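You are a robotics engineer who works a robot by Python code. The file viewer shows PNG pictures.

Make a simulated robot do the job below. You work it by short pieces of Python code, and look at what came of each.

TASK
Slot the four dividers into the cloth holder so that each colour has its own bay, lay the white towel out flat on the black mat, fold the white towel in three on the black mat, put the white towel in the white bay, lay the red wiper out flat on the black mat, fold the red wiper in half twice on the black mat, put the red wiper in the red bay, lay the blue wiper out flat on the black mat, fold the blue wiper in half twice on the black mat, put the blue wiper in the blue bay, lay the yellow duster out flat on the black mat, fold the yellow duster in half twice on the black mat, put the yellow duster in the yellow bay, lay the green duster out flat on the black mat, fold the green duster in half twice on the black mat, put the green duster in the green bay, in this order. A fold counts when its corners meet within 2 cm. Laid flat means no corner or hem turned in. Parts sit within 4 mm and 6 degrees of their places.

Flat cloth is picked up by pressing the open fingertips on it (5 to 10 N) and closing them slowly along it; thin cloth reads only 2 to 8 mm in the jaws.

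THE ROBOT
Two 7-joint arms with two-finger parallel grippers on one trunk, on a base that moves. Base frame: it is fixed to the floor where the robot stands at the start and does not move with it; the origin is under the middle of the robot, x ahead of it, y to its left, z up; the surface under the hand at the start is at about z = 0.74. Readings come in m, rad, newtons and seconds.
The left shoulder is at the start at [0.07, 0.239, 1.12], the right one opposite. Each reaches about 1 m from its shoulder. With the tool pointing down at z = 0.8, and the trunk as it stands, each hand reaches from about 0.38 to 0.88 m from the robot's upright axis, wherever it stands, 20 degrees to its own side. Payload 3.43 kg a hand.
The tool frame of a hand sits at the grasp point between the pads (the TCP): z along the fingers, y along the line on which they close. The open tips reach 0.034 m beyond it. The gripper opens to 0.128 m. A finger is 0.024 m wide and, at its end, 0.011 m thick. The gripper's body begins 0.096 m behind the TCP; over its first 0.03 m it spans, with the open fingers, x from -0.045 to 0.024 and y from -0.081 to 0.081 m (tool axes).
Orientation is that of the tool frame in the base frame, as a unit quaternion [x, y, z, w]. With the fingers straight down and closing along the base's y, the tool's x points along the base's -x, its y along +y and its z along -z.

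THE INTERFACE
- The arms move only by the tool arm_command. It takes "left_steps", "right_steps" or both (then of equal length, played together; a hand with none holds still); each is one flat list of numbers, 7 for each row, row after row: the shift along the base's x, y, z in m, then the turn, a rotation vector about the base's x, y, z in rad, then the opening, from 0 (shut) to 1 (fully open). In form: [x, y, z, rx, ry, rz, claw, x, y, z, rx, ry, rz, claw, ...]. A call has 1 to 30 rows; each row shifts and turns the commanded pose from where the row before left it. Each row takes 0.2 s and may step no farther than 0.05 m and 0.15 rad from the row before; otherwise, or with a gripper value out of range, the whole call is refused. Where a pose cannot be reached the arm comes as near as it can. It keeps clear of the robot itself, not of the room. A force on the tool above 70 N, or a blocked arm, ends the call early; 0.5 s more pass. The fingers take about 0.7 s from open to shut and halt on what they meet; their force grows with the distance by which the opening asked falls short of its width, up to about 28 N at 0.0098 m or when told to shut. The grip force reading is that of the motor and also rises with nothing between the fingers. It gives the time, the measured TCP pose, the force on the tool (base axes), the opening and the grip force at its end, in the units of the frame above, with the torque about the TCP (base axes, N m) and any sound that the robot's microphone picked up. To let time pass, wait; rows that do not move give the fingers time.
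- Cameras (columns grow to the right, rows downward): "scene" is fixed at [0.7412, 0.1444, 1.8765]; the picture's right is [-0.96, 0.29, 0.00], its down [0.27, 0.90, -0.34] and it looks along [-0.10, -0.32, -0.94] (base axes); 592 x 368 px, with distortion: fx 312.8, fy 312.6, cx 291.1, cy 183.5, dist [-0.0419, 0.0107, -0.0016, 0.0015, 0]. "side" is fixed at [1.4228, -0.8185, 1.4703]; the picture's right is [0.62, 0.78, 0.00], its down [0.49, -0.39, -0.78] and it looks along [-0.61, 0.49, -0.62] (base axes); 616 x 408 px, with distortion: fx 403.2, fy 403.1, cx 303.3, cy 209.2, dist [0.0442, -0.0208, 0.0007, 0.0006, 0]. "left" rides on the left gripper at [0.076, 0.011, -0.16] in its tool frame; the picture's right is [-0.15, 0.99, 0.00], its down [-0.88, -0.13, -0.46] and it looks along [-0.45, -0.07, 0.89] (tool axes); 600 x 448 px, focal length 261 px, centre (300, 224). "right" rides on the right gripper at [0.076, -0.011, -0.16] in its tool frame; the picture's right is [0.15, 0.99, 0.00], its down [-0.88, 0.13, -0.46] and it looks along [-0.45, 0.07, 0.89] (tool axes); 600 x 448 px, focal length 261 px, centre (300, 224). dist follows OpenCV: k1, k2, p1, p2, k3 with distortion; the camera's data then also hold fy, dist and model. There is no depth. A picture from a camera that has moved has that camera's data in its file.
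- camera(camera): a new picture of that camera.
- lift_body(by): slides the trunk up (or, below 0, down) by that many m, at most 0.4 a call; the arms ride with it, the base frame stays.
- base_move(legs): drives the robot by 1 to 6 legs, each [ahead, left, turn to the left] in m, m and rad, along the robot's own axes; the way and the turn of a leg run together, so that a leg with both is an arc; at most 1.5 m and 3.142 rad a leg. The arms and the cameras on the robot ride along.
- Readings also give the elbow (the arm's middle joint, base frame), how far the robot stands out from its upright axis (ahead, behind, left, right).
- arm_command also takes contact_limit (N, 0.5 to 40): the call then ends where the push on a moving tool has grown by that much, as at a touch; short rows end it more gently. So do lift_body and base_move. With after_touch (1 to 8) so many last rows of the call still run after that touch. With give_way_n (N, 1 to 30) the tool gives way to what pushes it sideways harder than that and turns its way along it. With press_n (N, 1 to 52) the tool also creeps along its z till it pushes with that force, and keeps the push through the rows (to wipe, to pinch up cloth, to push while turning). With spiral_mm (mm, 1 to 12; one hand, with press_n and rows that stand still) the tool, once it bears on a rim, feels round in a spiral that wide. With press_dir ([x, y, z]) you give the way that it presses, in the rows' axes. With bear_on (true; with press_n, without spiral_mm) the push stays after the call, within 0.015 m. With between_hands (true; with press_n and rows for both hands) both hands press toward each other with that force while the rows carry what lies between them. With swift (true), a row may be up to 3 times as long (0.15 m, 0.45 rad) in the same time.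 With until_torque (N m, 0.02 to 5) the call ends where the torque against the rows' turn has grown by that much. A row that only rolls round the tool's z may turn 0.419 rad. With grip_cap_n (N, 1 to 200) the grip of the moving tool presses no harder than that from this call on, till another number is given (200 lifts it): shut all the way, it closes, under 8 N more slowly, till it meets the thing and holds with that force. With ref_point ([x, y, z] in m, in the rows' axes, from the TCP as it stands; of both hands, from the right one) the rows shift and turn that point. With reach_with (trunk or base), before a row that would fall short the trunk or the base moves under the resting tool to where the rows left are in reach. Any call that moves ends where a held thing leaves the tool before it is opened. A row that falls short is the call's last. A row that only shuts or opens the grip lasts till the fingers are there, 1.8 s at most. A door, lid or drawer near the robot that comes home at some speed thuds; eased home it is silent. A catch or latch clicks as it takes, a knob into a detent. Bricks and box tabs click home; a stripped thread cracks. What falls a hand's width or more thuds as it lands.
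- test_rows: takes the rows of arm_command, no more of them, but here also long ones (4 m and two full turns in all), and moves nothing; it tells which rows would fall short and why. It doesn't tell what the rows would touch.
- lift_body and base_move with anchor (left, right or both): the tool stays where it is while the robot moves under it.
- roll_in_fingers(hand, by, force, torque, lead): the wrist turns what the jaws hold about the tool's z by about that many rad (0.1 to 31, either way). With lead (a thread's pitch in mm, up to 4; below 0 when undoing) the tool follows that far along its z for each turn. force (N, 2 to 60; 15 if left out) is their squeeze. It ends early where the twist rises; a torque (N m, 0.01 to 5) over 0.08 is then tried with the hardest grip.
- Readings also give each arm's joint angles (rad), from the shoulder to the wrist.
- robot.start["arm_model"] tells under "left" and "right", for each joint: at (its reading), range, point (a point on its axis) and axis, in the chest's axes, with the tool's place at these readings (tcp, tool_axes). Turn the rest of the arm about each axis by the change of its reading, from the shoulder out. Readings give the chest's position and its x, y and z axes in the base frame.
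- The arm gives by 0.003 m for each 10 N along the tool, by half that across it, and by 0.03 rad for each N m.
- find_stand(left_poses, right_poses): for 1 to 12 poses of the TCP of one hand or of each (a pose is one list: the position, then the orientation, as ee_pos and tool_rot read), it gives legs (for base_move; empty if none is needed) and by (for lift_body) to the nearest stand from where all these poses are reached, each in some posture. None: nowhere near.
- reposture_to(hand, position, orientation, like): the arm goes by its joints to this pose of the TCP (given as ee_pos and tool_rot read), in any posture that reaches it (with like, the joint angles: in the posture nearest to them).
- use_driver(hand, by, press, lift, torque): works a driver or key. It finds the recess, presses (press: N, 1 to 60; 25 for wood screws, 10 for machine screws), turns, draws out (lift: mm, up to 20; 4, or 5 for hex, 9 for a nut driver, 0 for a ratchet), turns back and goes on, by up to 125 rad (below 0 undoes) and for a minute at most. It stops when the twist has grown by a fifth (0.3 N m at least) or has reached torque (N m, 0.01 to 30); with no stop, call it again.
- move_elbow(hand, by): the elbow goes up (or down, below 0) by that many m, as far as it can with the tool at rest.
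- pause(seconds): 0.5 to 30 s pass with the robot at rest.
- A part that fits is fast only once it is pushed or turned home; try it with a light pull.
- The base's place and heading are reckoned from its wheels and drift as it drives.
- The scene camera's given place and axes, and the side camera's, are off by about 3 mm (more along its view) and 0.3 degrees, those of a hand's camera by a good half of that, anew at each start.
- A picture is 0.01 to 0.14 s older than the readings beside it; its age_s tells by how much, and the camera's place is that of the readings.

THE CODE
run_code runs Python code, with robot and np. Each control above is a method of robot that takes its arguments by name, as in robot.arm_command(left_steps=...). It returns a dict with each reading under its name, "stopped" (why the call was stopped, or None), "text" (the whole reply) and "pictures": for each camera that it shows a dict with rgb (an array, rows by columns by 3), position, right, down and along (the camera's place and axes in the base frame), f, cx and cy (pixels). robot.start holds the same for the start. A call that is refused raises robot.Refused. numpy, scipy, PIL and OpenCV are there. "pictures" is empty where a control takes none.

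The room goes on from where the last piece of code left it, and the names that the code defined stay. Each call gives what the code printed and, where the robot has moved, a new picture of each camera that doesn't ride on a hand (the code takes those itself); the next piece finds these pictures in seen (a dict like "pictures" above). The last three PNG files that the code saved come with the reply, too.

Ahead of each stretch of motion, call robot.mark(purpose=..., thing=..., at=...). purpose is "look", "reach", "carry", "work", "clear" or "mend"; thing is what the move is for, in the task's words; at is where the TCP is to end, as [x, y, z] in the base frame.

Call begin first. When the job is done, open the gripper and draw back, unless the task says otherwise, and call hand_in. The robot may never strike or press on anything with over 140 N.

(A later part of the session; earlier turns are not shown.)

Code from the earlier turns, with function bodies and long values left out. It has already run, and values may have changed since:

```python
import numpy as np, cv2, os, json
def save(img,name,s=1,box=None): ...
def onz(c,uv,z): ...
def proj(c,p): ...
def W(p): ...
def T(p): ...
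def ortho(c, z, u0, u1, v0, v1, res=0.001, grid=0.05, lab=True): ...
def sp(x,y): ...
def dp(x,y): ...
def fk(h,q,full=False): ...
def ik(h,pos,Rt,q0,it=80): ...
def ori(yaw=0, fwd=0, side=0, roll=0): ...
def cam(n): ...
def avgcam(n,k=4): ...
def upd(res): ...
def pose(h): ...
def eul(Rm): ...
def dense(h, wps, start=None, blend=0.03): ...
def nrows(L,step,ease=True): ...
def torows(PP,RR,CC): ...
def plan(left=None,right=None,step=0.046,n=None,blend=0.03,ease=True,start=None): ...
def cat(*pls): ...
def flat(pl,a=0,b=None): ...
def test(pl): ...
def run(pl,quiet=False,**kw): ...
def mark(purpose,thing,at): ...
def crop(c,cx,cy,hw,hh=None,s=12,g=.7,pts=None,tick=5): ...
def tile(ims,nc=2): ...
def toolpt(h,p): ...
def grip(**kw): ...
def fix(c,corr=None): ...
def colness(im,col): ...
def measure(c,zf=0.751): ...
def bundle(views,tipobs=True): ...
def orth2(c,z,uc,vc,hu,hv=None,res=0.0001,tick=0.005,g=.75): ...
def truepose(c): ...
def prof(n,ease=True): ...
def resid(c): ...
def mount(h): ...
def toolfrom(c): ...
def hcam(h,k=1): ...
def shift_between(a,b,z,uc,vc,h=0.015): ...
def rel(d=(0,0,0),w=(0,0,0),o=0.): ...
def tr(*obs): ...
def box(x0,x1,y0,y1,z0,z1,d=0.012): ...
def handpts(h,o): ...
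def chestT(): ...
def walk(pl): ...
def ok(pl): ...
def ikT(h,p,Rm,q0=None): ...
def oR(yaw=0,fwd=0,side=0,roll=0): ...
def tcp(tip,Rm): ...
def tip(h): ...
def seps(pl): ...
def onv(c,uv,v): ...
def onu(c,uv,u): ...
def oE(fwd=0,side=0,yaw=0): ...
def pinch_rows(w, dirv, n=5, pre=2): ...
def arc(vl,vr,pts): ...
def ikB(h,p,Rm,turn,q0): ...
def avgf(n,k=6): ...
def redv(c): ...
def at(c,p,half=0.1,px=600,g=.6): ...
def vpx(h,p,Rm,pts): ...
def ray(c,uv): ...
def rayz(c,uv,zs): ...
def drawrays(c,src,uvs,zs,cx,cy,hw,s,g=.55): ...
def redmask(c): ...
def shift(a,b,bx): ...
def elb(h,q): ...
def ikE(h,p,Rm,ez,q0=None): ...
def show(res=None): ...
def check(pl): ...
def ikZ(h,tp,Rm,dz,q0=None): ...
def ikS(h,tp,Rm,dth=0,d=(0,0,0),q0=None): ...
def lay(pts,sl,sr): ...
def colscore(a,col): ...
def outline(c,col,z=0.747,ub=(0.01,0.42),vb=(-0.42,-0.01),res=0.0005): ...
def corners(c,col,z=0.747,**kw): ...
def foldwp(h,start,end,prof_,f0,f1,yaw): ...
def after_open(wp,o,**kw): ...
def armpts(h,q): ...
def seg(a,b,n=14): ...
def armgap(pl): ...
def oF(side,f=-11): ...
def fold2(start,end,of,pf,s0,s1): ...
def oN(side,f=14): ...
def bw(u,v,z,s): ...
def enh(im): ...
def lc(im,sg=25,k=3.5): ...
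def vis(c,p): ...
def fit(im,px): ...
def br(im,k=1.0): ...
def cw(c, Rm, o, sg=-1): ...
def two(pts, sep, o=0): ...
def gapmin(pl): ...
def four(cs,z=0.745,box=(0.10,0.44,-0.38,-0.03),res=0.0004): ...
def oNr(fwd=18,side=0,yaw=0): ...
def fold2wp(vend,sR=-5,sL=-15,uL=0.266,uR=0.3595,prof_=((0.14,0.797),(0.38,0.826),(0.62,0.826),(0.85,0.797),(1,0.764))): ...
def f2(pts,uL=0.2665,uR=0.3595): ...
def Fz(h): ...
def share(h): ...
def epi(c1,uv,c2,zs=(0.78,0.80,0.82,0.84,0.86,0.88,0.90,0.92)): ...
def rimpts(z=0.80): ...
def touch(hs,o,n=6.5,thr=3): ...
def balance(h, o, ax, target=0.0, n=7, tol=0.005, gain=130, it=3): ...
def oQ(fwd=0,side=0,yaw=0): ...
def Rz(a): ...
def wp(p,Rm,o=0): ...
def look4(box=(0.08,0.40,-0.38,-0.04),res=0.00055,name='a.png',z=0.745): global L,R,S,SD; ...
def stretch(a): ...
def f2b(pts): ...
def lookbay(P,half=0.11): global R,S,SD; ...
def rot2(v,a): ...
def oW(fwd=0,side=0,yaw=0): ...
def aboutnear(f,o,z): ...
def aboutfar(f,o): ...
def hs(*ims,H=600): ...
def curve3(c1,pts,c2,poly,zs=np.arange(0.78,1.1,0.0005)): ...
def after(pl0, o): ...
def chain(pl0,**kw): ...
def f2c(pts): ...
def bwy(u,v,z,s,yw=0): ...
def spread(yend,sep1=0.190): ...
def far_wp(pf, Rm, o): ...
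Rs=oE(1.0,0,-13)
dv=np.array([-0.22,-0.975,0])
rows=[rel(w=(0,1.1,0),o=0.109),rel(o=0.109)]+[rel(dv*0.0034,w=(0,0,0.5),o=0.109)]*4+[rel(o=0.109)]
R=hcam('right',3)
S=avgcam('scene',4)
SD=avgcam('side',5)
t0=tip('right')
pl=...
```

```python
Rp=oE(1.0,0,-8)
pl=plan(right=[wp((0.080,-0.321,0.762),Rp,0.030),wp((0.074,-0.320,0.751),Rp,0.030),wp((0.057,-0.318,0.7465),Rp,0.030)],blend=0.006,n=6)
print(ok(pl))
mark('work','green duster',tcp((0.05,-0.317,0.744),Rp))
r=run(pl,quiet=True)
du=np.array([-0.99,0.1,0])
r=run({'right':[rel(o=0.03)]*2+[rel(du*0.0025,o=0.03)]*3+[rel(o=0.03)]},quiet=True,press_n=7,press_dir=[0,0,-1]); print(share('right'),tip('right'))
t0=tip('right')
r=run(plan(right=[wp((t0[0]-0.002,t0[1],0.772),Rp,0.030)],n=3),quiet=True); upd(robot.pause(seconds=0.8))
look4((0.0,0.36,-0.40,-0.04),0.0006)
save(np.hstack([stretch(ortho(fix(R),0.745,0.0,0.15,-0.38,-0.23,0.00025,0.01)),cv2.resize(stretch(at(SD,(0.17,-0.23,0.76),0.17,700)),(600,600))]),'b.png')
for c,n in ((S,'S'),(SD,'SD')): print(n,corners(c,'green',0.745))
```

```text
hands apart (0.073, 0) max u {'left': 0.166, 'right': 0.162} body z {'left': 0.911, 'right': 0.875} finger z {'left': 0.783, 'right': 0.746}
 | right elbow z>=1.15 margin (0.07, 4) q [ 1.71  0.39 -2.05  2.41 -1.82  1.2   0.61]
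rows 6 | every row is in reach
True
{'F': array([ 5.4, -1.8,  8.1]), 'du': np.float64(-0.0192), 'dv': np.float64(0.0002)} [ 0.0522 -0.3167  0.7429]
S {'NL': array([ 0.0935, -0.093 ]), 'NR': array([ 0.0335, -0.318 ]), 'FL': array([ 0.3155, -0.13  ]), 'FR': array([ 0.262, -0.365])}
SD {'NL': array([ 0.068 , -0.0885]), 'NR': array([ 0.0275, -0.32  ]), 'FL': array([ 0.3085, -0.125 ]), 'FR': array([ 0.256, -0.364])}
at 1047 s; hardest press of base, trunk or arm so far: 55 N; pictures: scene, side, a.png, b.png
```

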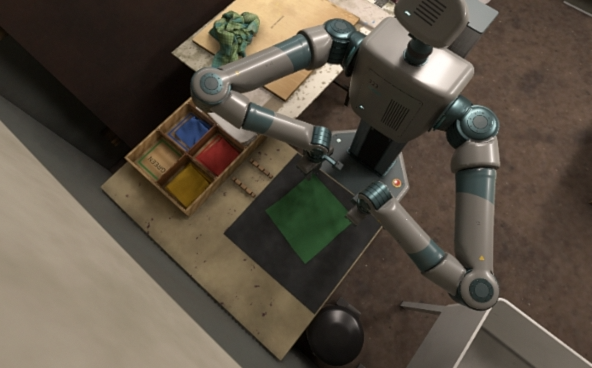

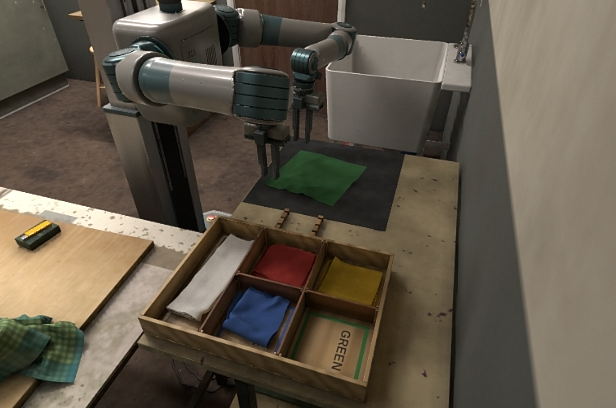

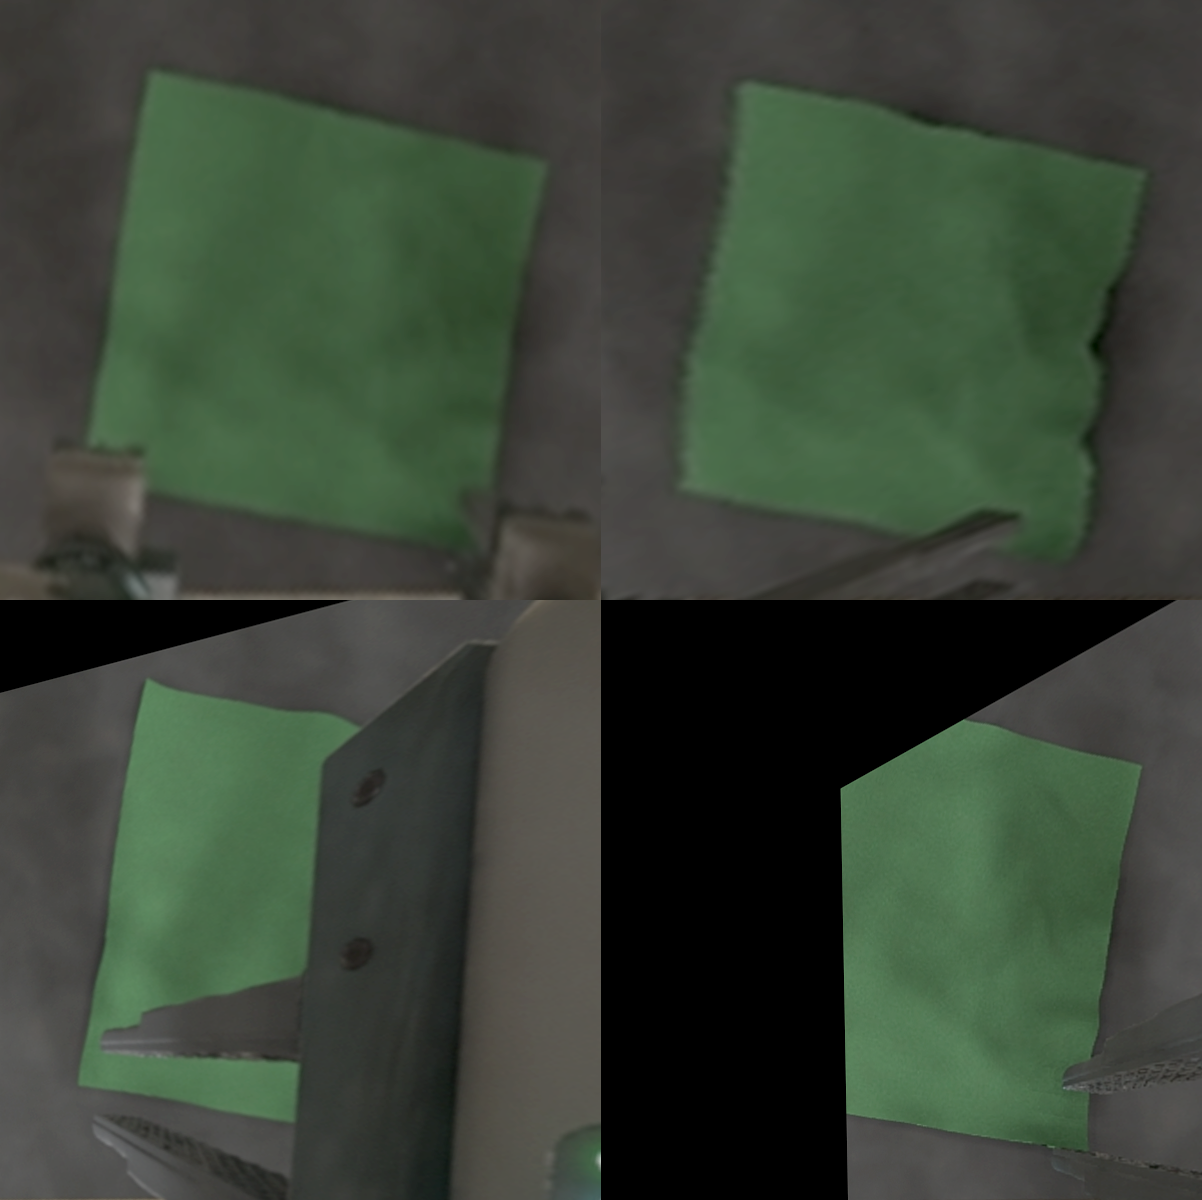

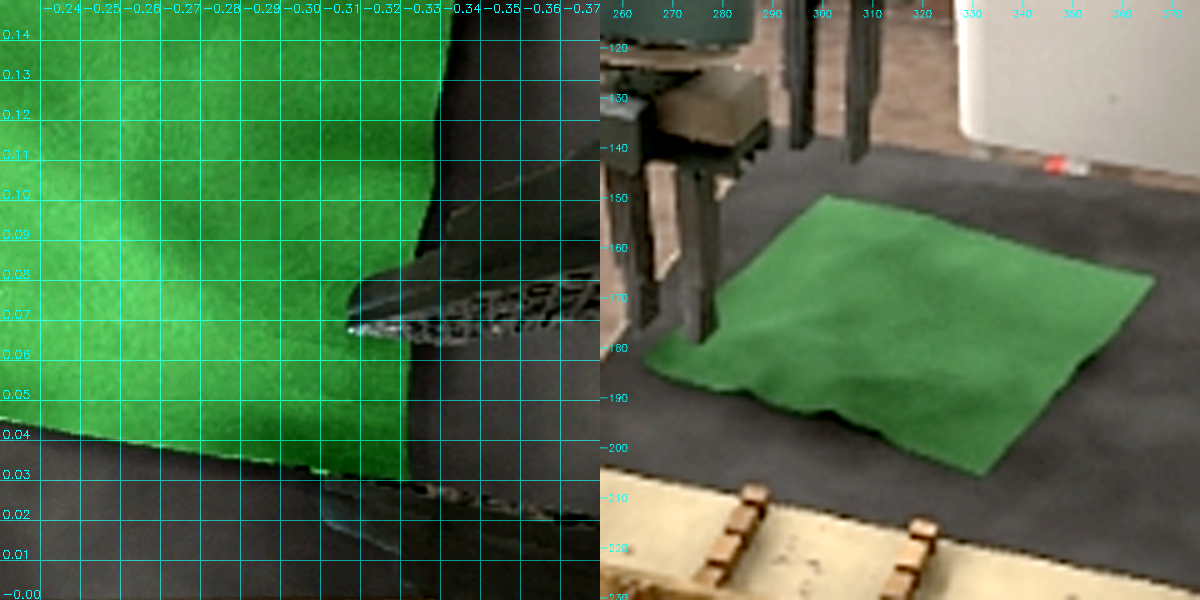

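```python
yw=-9.1; n1=np.array([np.cos(np.radians(yw)),np.sin(np.radians(yw)),0]); t1=np.array([-n1[1],n1[0],0])
NL=np.array([0.0685,-0.0875,0]); NR=np.array([0.0295,-0.3305,0]); FL=np.array([0.312,-0.127,0]); FR=np.array([0.260,-0.365,0])
gl=NL-0.0145*t1+0.0115*n1; gr=NR+0.0145*t1+0.0115*n1; print(gl,gr)
R1=oE(1.3,0,yw)
pl=plan(left=[wp(gl+[0,0,0.765],R1,0.030),wp(gl+[0,0,0.748],R1,0.030)],right=[wp(gr+[0,0,0.760],R1,0.030),wp(gr+[0,0,0.748],R1,0.030)],n=4,blend=0.008)
print(ok(pl),gapmin(pl))
mark('reach','green duster',tcp(gl+[0,0,0.743],R1))
r=run(pl,quiet=True)
touch(['left','right'],0.030,n=6.5)
L=hcam('left',3); R=hcam('right',3)
save(np.hstack([stretch(crop(L,300,195,50,s=7,g=.6)),stretch(crop(R,300,195,50,s=7,g=.6))]),'a.png')
```

```text
[ 0.0776 -0.1036  0.    ] [ 0.0431 -0.318   0.    ]
hands apart (0.063, 4) max u {'left': 0.166, 'right': 0.129} body z {'left': 0.876, 'right': 0.876} finger z {'left': 0.747, 'right': 0.747}
 | left elbow z>=1.01 margin (0.08, 4) q [ 1.3   0.63 -1.58  2.42  1.28 -1.62  0.06] | right elbow z>=1.14 margin (0.05, 4) q [ 1.69  0.38 -2.04  2.45 -1.85  1.23  0.68]
rows 4 | every row is in reach
True 0.06298890702560839
left {'F': array([-0.4,  1.7,  8.5]), 'du': np.float64(0.0134), 'dv': np.float64(-0.0069)} [ 0.0773 -0.1041  0.7433]
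right {'F': array([-0.4,  1.6,  5.9]), 'du': np.float64(0.0114), 'dv': np.float64(-0.0093)} [ 0.0447 -0.3174  0.7431]
at 1050 s; hardest press of base, trunk or arm so far: 55 N; pictures: scene, side, a.png
```

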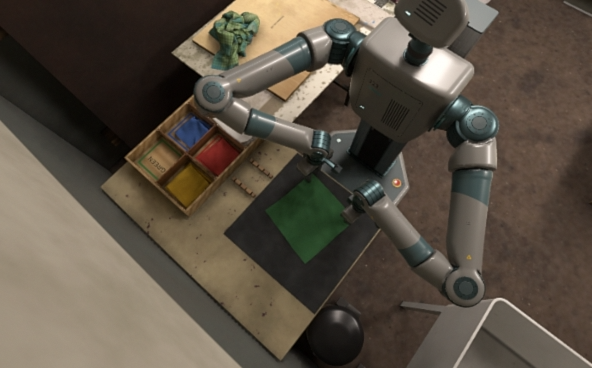

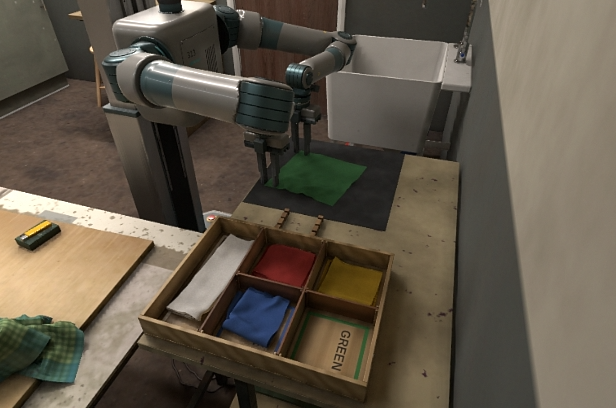

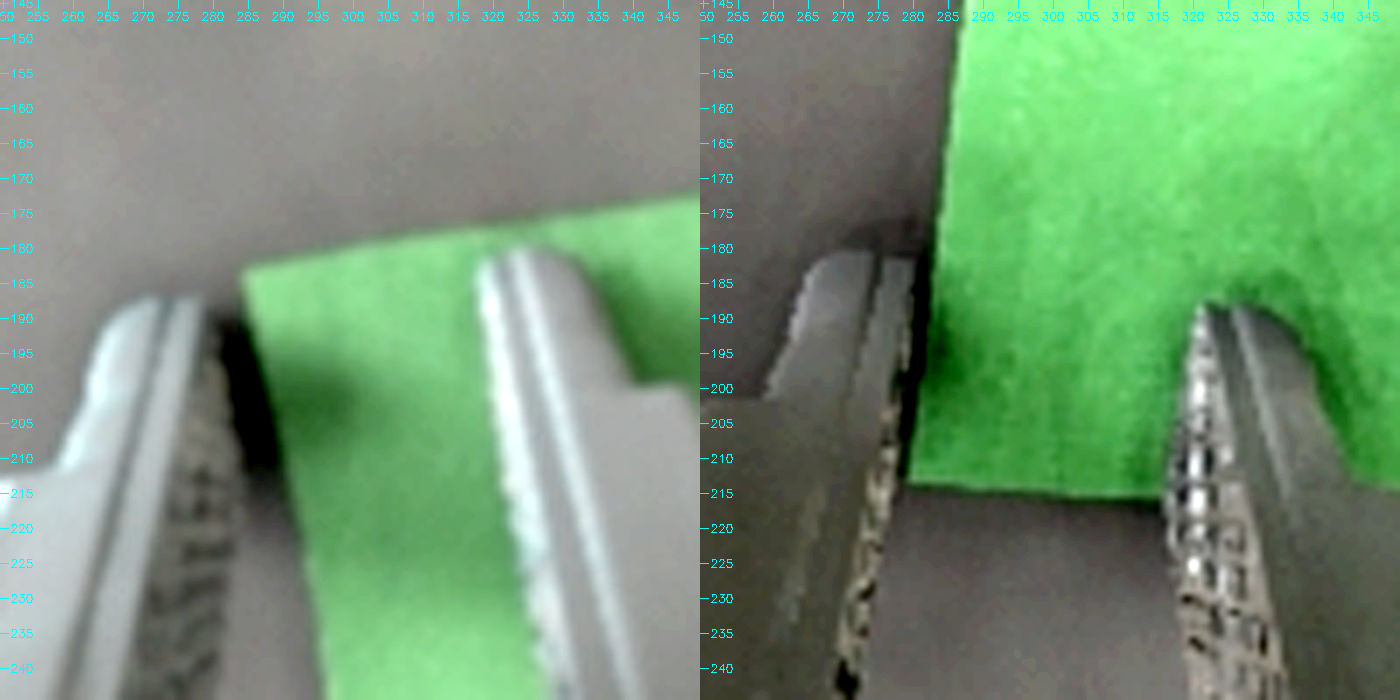

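```python
mark('work','green duster',tcp(gl-0.013*n1+[0,0,0.758],R1))
pr_=pinch_rows(0.030,-n1,n=6,pre=0)
r=run({'left':pr_,'right':pr_},quiet=True,press_n=6.5,press_dir=[0,0,-1]); print(r['left_opening'],r['right_opening'],tip('left'),tip('right'))
La=hcam('left',2); Ra=hcam('right',2)
if min(r['left_opening'],r['right_opening'])>0.0012:
    up_=[rel((0,0,0.007),o=0),rel(0.002*n1+[0,0,0.009],o=0)]
    r=run({'left':up_,'right':up_},quiet=True); print(r['left_opening'],r['right_opening'],tip('left'),tip('right'))
look4((0.0,0.36,-0.40,-0.04),0.0006)
save(np.hstack([stretch(crop(L,300,195,50,s=7,g=.6)),stretch(crop(R,300,195,50,s=7,g=.6))]),'b.png')
```

```text
0.0 0.0071 [ 0.0636 -0.1027  0.7438] [ 0.0318 -0.3155  0.7434]
at 1056 s; hardest press of base, trunk or arm so far: 55 N; pictures: scene, side, a.png, b.png
```

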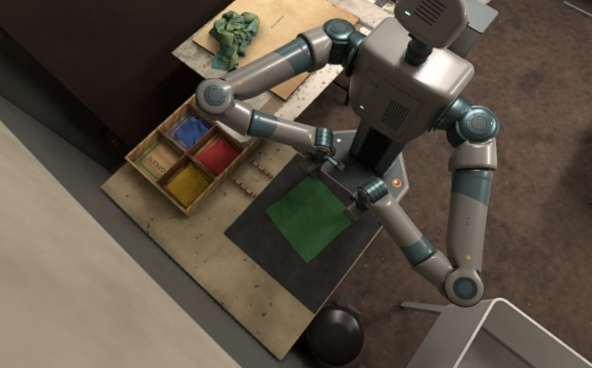

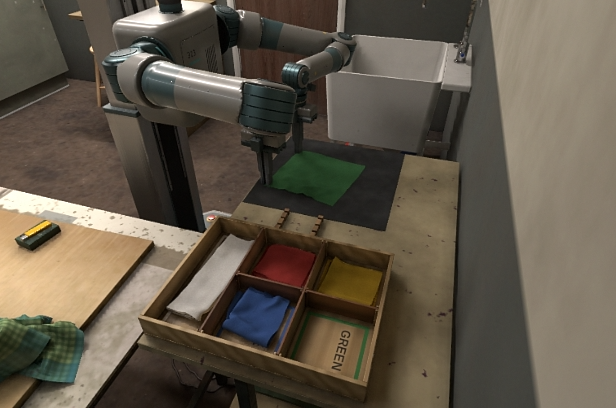

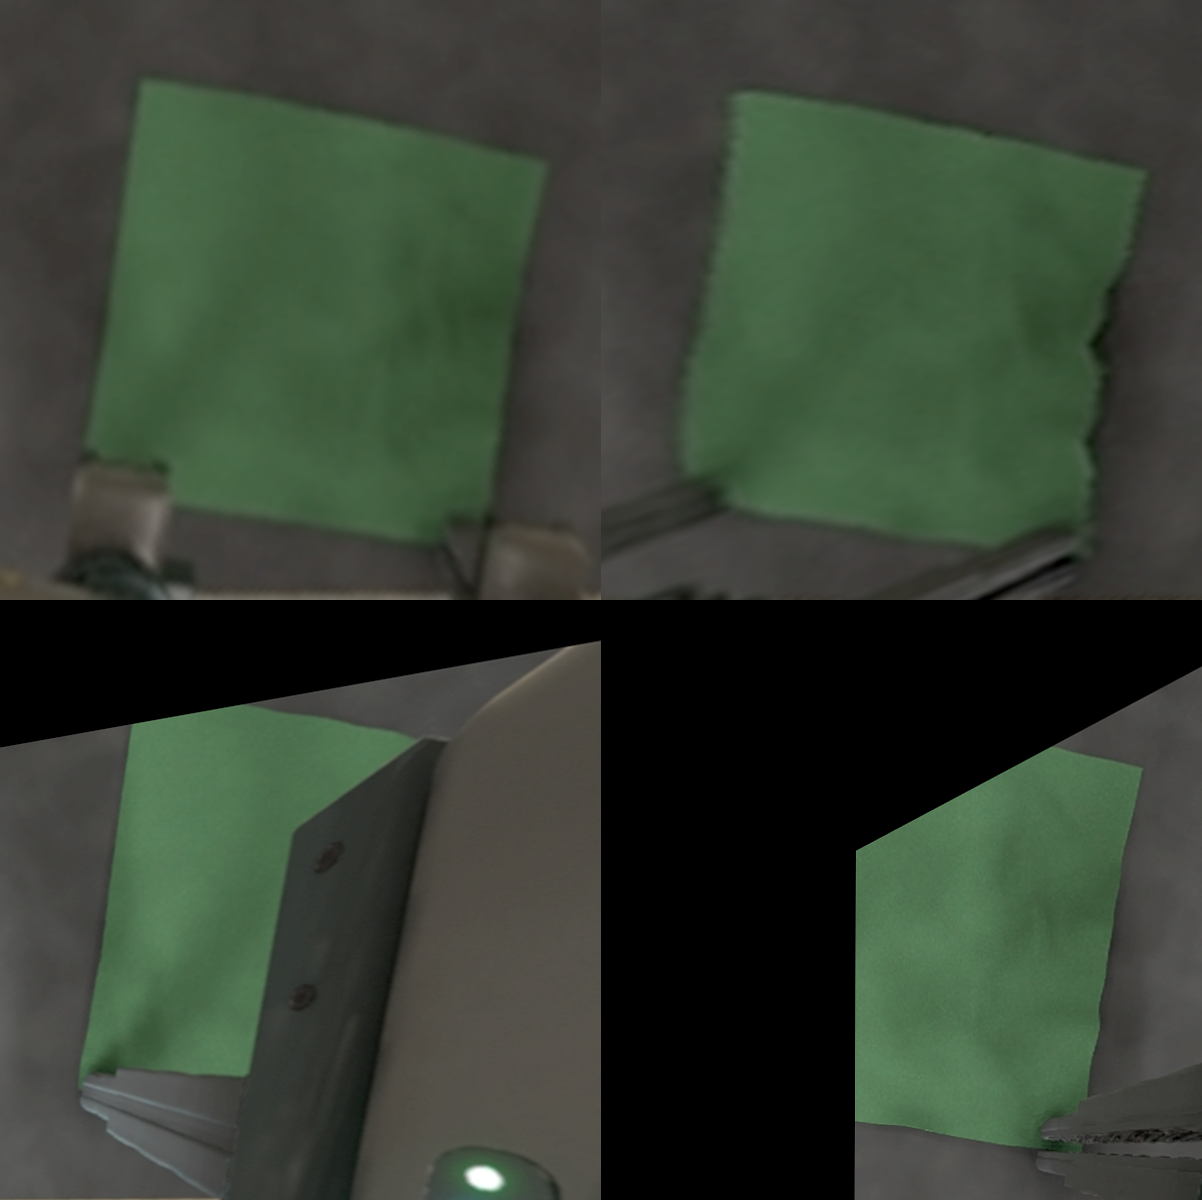

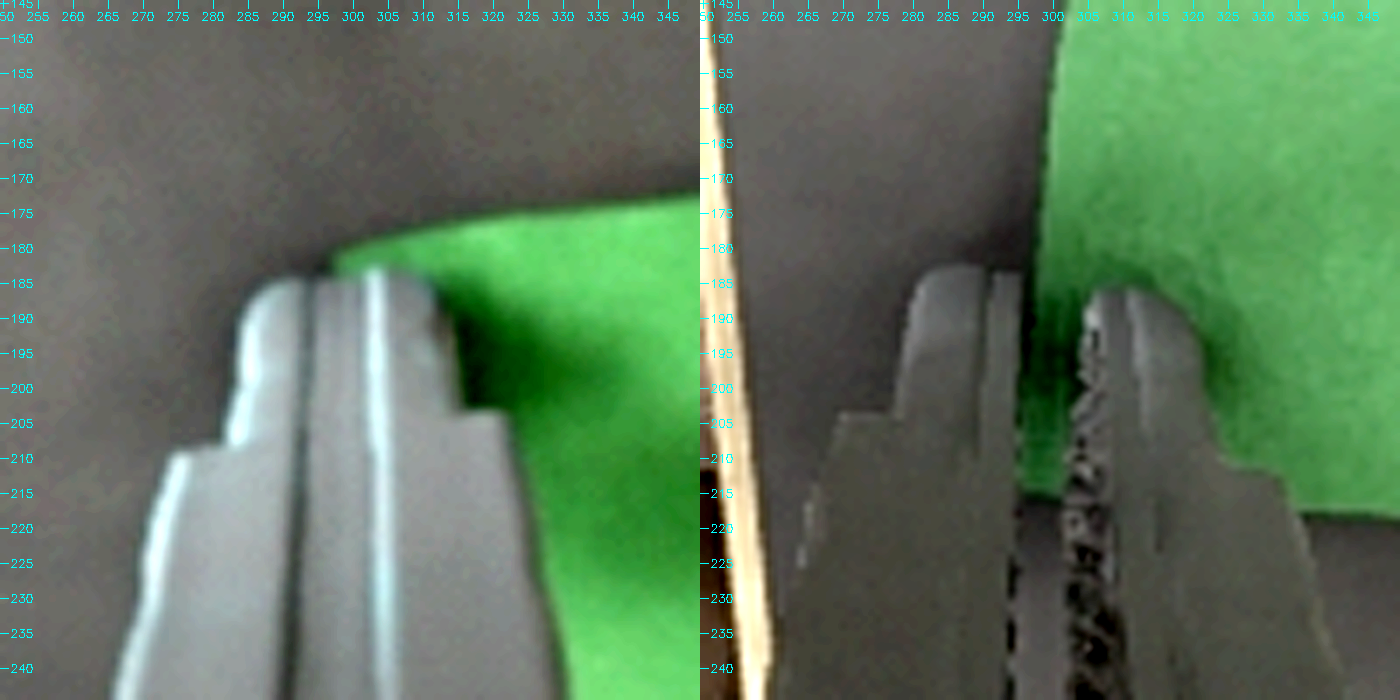

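```python
NL=T(onz(fix(L),(296.5,181),0.744)); NR=T(onz(fix(R),(295.5,215.5),0.744)); print(NL,NR,T(onz(fix(R),(300.5,150),0.744)))
NL[2]=0; NR[2]=0
gl=NL-0.0145*t1+0.0135*n1; gr=NR+0.0135*t1+0.0135*n1; print(gl,gr)
R1=oE(1.8,0,yw)
tl,tr_=tip('left'),tip('right')
pl=plan(left=[wp(tl+[0,0,0.007],R1,0.001)],right=[wp(tr_+[0,0,0.007],R1,0.0085)],n=1)
pl=chain(pl,left=[wp(gl+[0,0,0.7505],R1,0.034)],right=[wp(gr+[0,0,0.7505],R1,0.034)],n=3)
print(ok(pl))
mark('mend','green duster',tcp(gl+[0,0,0.743],R1))
r=run(pl,quiet=True); print(r['stopped'])
touch(['left','right'],0.034,n=9,thr=5)
L=hcam('left',3); R=hcam('right',3)
save(np.hstack([stretch(crop(L,300,195,50,s=7,g=.6)),stretch(crop(R,300,195,50,s=7,g=.6))]),'a.png')
```

```text
[ 0.0658 -0.0869  0.744 ] [ 0.0292 -0.3294  0.744 ] [ 0.0338 -0.2768  0.744 ]
[ 0.0769 -0.1033  0.    ] [ 0.0447 -0.3182  0.    ]
hands apart (0.059, 0) max u {'left': 0.159, 'right': 0.127} body z {'left': 0.872, 'right': 0.871} finger z {'left': 0.743, 'right': 0.743}
 | right elbow z>=1.14 margin (0.03, 4) q [ 1.7   0.38 -2.03  2.46 -1.84  1.24  0.69] | left elbow z>=1.00 margin (0.04, 4) q [ 1.31  0.64 -1.57  2.43  1.28 -1.63  0.06]
rows 4 | every row is in reach
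True
None
left {'F': array([ 2. , -0. , 10.6]), 'du': np.float64(-0.0124), 'dv': np.float64(0.0034)} [ 0.0781 -0.1021  0.7428]
right {'F': array([-0.6,  0.6,  7.3]), 'du': np.float64(0.0165), 'dv': np.float64(-0.0077)} [ 0.0436 -0.3187  0.7426]
at 1058 s; hardest press of base, trunk or arm so far: 55 N; pictures: scene, side, a.png
```

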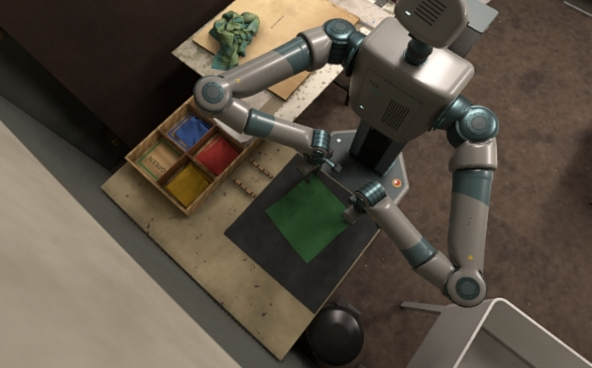

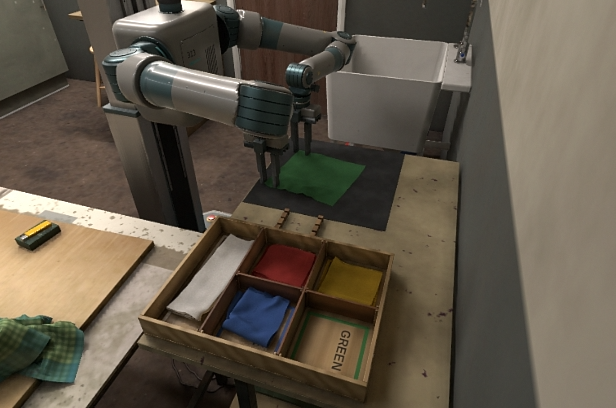

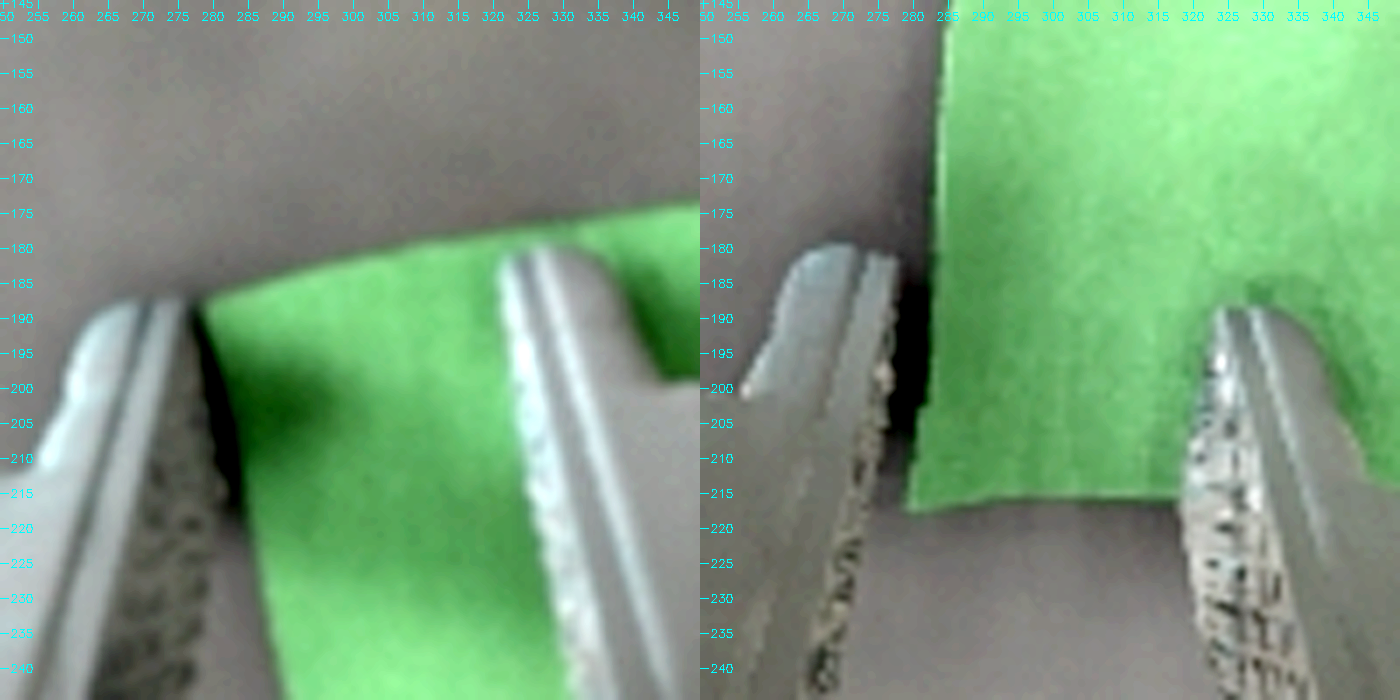

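```python
mark('work','green duster',tcp(gl+0.015*n1+[0,0,0.743],R1))
def half(w0,w1,n,dirv,wr=(0,0,0)):
    os_=np.linspace(w0,w1,n+1)
    return [rel(np.array(dirv)*(os_[i]-os_[i+1])/2,w=np.array(wr)*(i==0),o=os_[i+1]) for i in range(n)]
r=run({'left':half(0.034,0.019,4,n1,0.5*t1),'right':half(0.034,0.019,4,n1,-0.3*t1)},quiet=True,press_n=9,press_dir=[0,0,-1])
print(r['left_opening'],r['right_opening'],share('left'),share('right'))
L=hcam('left',3); R=hcam('right',3)
save(np.hstack([stretch(crop(L,300,195,50,s=7,g=.6)),stretch(crop(R,300,195,50,s=7,g=.6))]),'a.png')
```

```text
0.019 0.0186 {'F': array([-4.4,  0.3,  7.7]), 'du': np.float64(0.0167), 'dv': np.float64(0.0033)} {'F': array([-1.3,  0.6,  9.3]), 'du': np.float64(0.007), 'dv': np.float64(-0.0045)}
at 1060 s; hardest press of base, trunk or arm so far: 55 N; pictures: scene, side, a.png
```

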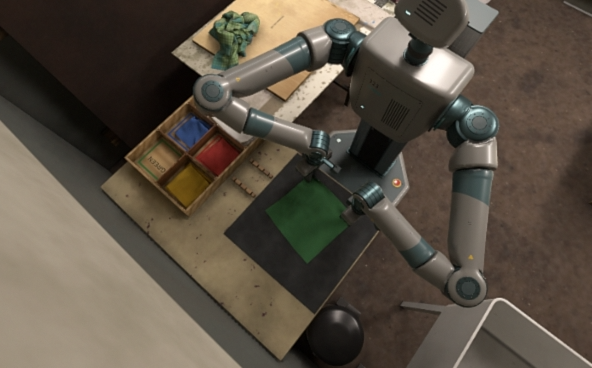

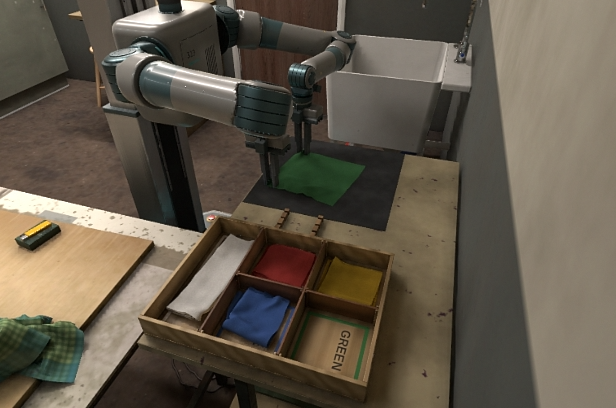

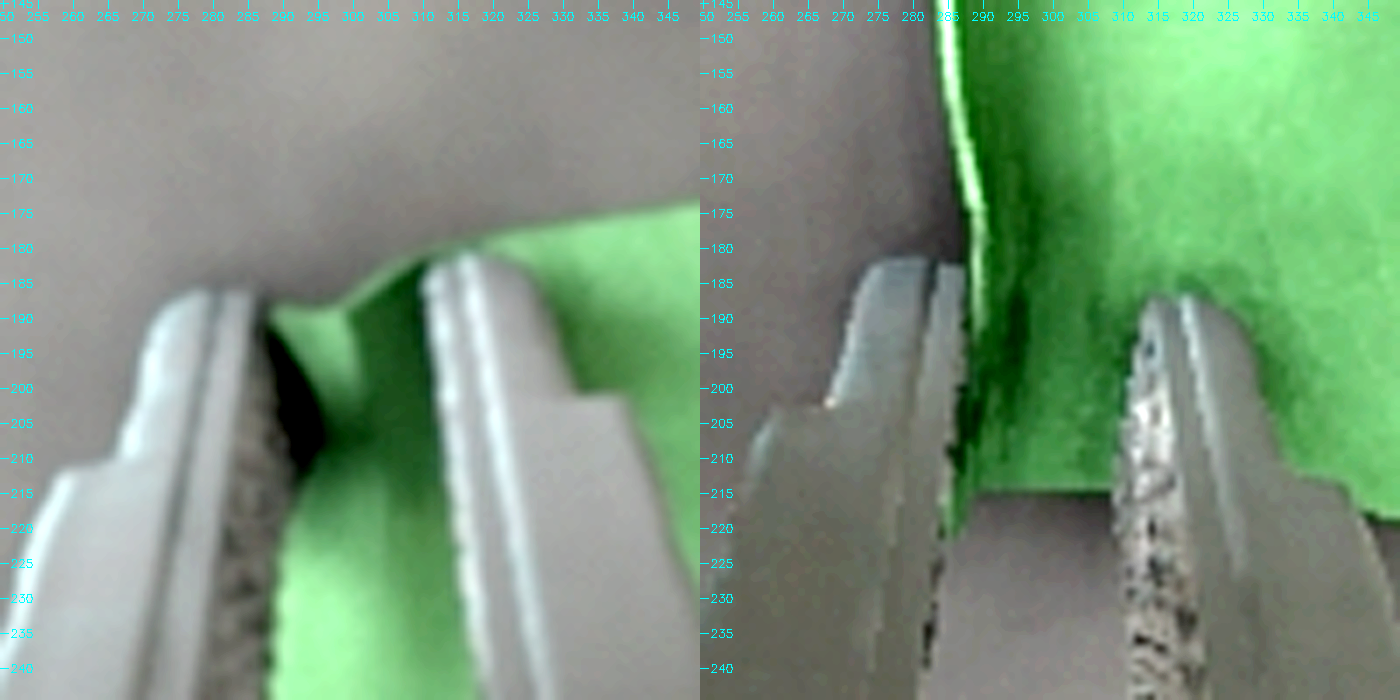

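```python
pr_=pinch_rows(0.019,n1,n=3,pre=0)
r=run({'left':pr_,'right':pr_},quiet=True,press_n=7,press_dir=[0,0,-1]); print(r['left_opening'],r['right_opening'],tip('left'),tip('right'))
La=hcam('left',2); Ra=hcam('right',2)
if min(r['left_opening'],r['right_opening'])>0.0012:
    up_=[rel(0.001*n1+[0,0,0.007],o=0),rel(0.003*n1+[0,0,0.009],o=0)]
    r=run({'left':up_,'right':up_},quiet=True); print(r['left_opening'],r['right_opening'],tip('left'),tip('right'))
look4((0.0,0.36,-0.40,-0.04),0.0006)
save(np.hstack([stretch(crop(L,300,205,50,s=7,g=.6)),stretch(crop(R,300,185,50,s=7,g=.6))]),'b.png')
```

```text
0.0028 0.0079 [ 0.0897 -0.1045  0.7433] [ 0.0577 -0.3209  0.7439]
0.0028 0.002 [ 0.0958 -0.1051  0.7569] [ 0.0627 -0.3209  0.7592]
at 1068 s; hardest press of base, trunk or arm so far: 55 N; pictures: scene, side, a.png, b.png
```

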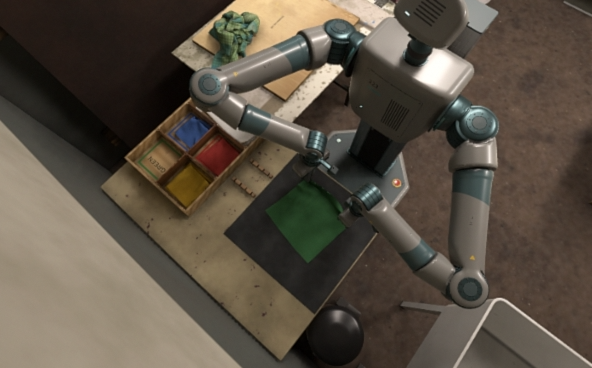

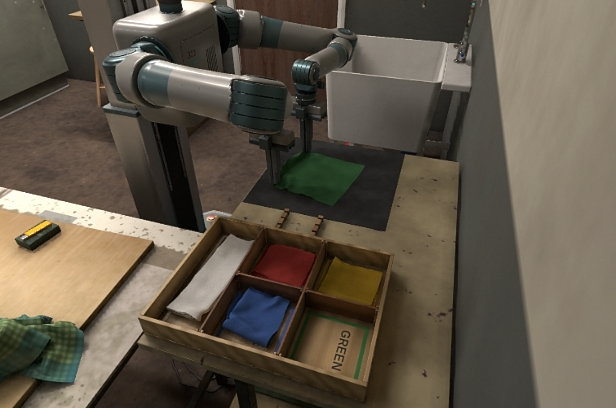

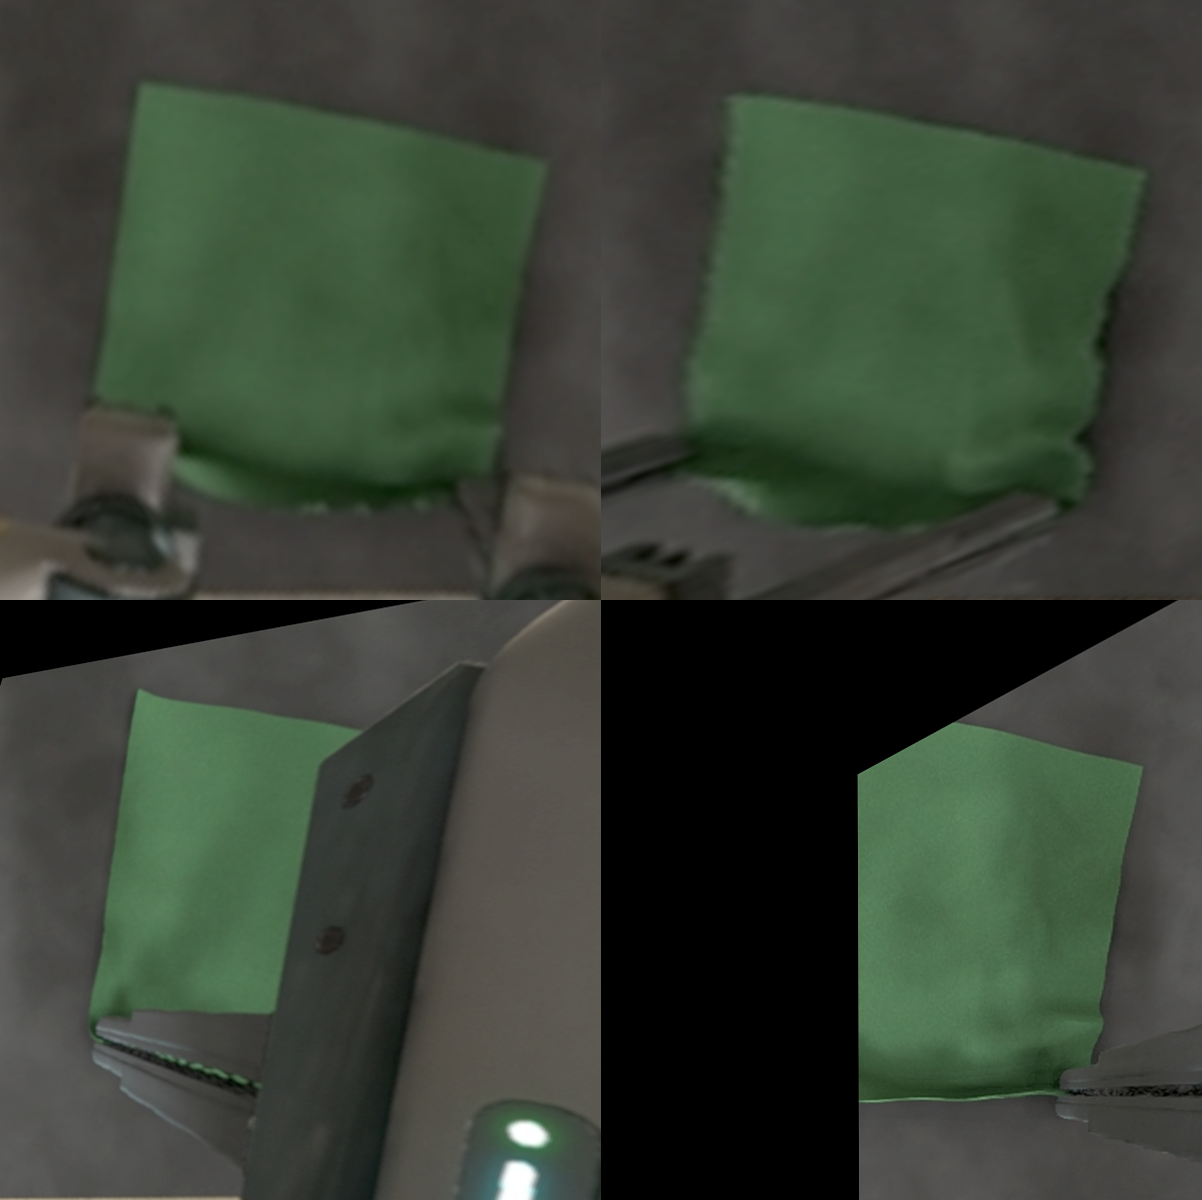

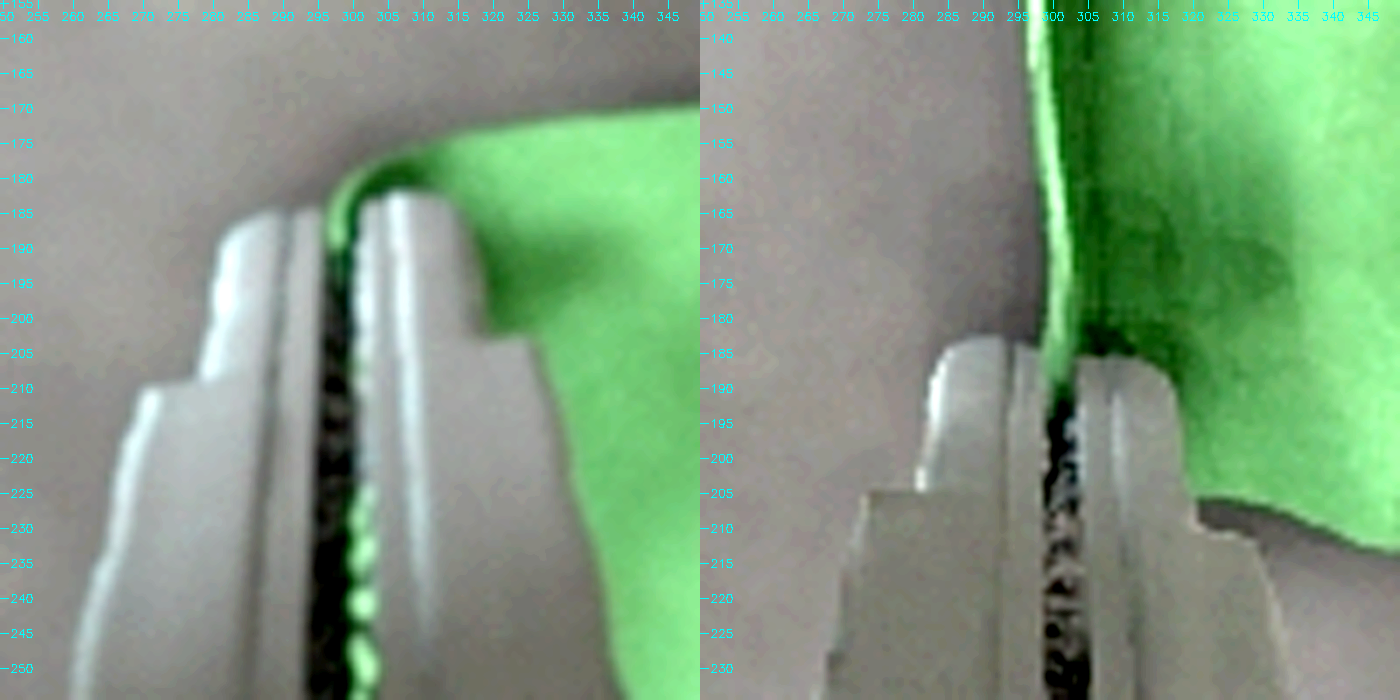

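```python
FL=T(onz(fix(L),proj(fix(L),W((0.3066,-0.1228,0.745))),0.746)); FL[2]=0; FR=np.array([0.260,-0.365,0])
yw2=-10.9; n2=np.array([np.cos(np.radians(yw2)),np.sin(np.radians(yw2)),0]); t2=np.array([-n2[1],n2[0],0])
el=FL-0.0145*t2-0.026*n2; er=FR+0.0135*t2-0.026*n2
sl=tip('left')*[1,1,0]; sr=tip('right')*[1,1,0]; print(FL,el,er,np.linalg.norm(el-sl),np.linalg.norm(er-sr))
def f1(pts):
    wl=[];wr=[]
    for f,z,tl_ in pts:
        Rm=oE(tl_,0,yw+(yw2-yw)*f)
        wl.append(wp(sl+(el-sl)*f+[0,0,z],Rm)); wr.append(wp(sr+(er-sr)*f+[0,0,z],Rm))
    return wl,wr
wl,wr=f1([(0.16,0.790,-1),(0.45,0.805,-8),(0.70,0.795,-15)])
pl=plan(left=wl,right=wr,step=0.024); print(ok(pl),len(pl['left']),gapmin(pl),armgap(pl).min(),seps(pl))
mark('work','green duster',tcp(el+[0,0,0.755],oE(-28,0,yw2)))
r=run(pl,quiet=True); print(r['stopped'],r['left_opening'],r['right_opening'],share('left')['F'],share('right')['F'])
look4((0.04,0.40,-0.40,-0.04),0.0006)
save(cv2.resize(stretch(at(SD,(0.19,-0.25,0.76),0.15,700)),(700,700)),'b.png')
```

```text
[ 0.3057 -0.1224  0.    ] [ 0.2774 -0.1317  0.    ] [ 0.237  -0.3468  0.    ] 0.18355610317204765 0.17627976808545961
hands apart (0.064, 1) max u {'left': 0.359, 'right': 0.321} body z {'left': 0.885, 'right': 0.887} finger z {'left': 0.757, 'right': 0.759}
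 | left elbow z>=1.02 margin (0.13, 4) q [ 1.43  0.48 -1.49  1.72  1.68 -1.73 -0.48] | right elbow z>=1.15 margin (0.09, 4) q [ 1.73  0.51 -1.92  1.87 -1.24  1.29 -0.15]
rows 9 | every row is in reach
True 9 0.06408907340096204 0.218 [0.218 0.218 0.218 0.218 0.218 0.219 0.219 0.219 0.219 0.219]
None 0.0028 0.002 [0.4 0.4 0. ] [-0.6 -0.1  0. ]
at 1070 s; hardest press of base, trunk or arm so far: 55 N; pictures: scene, side, a.png, b.png
```

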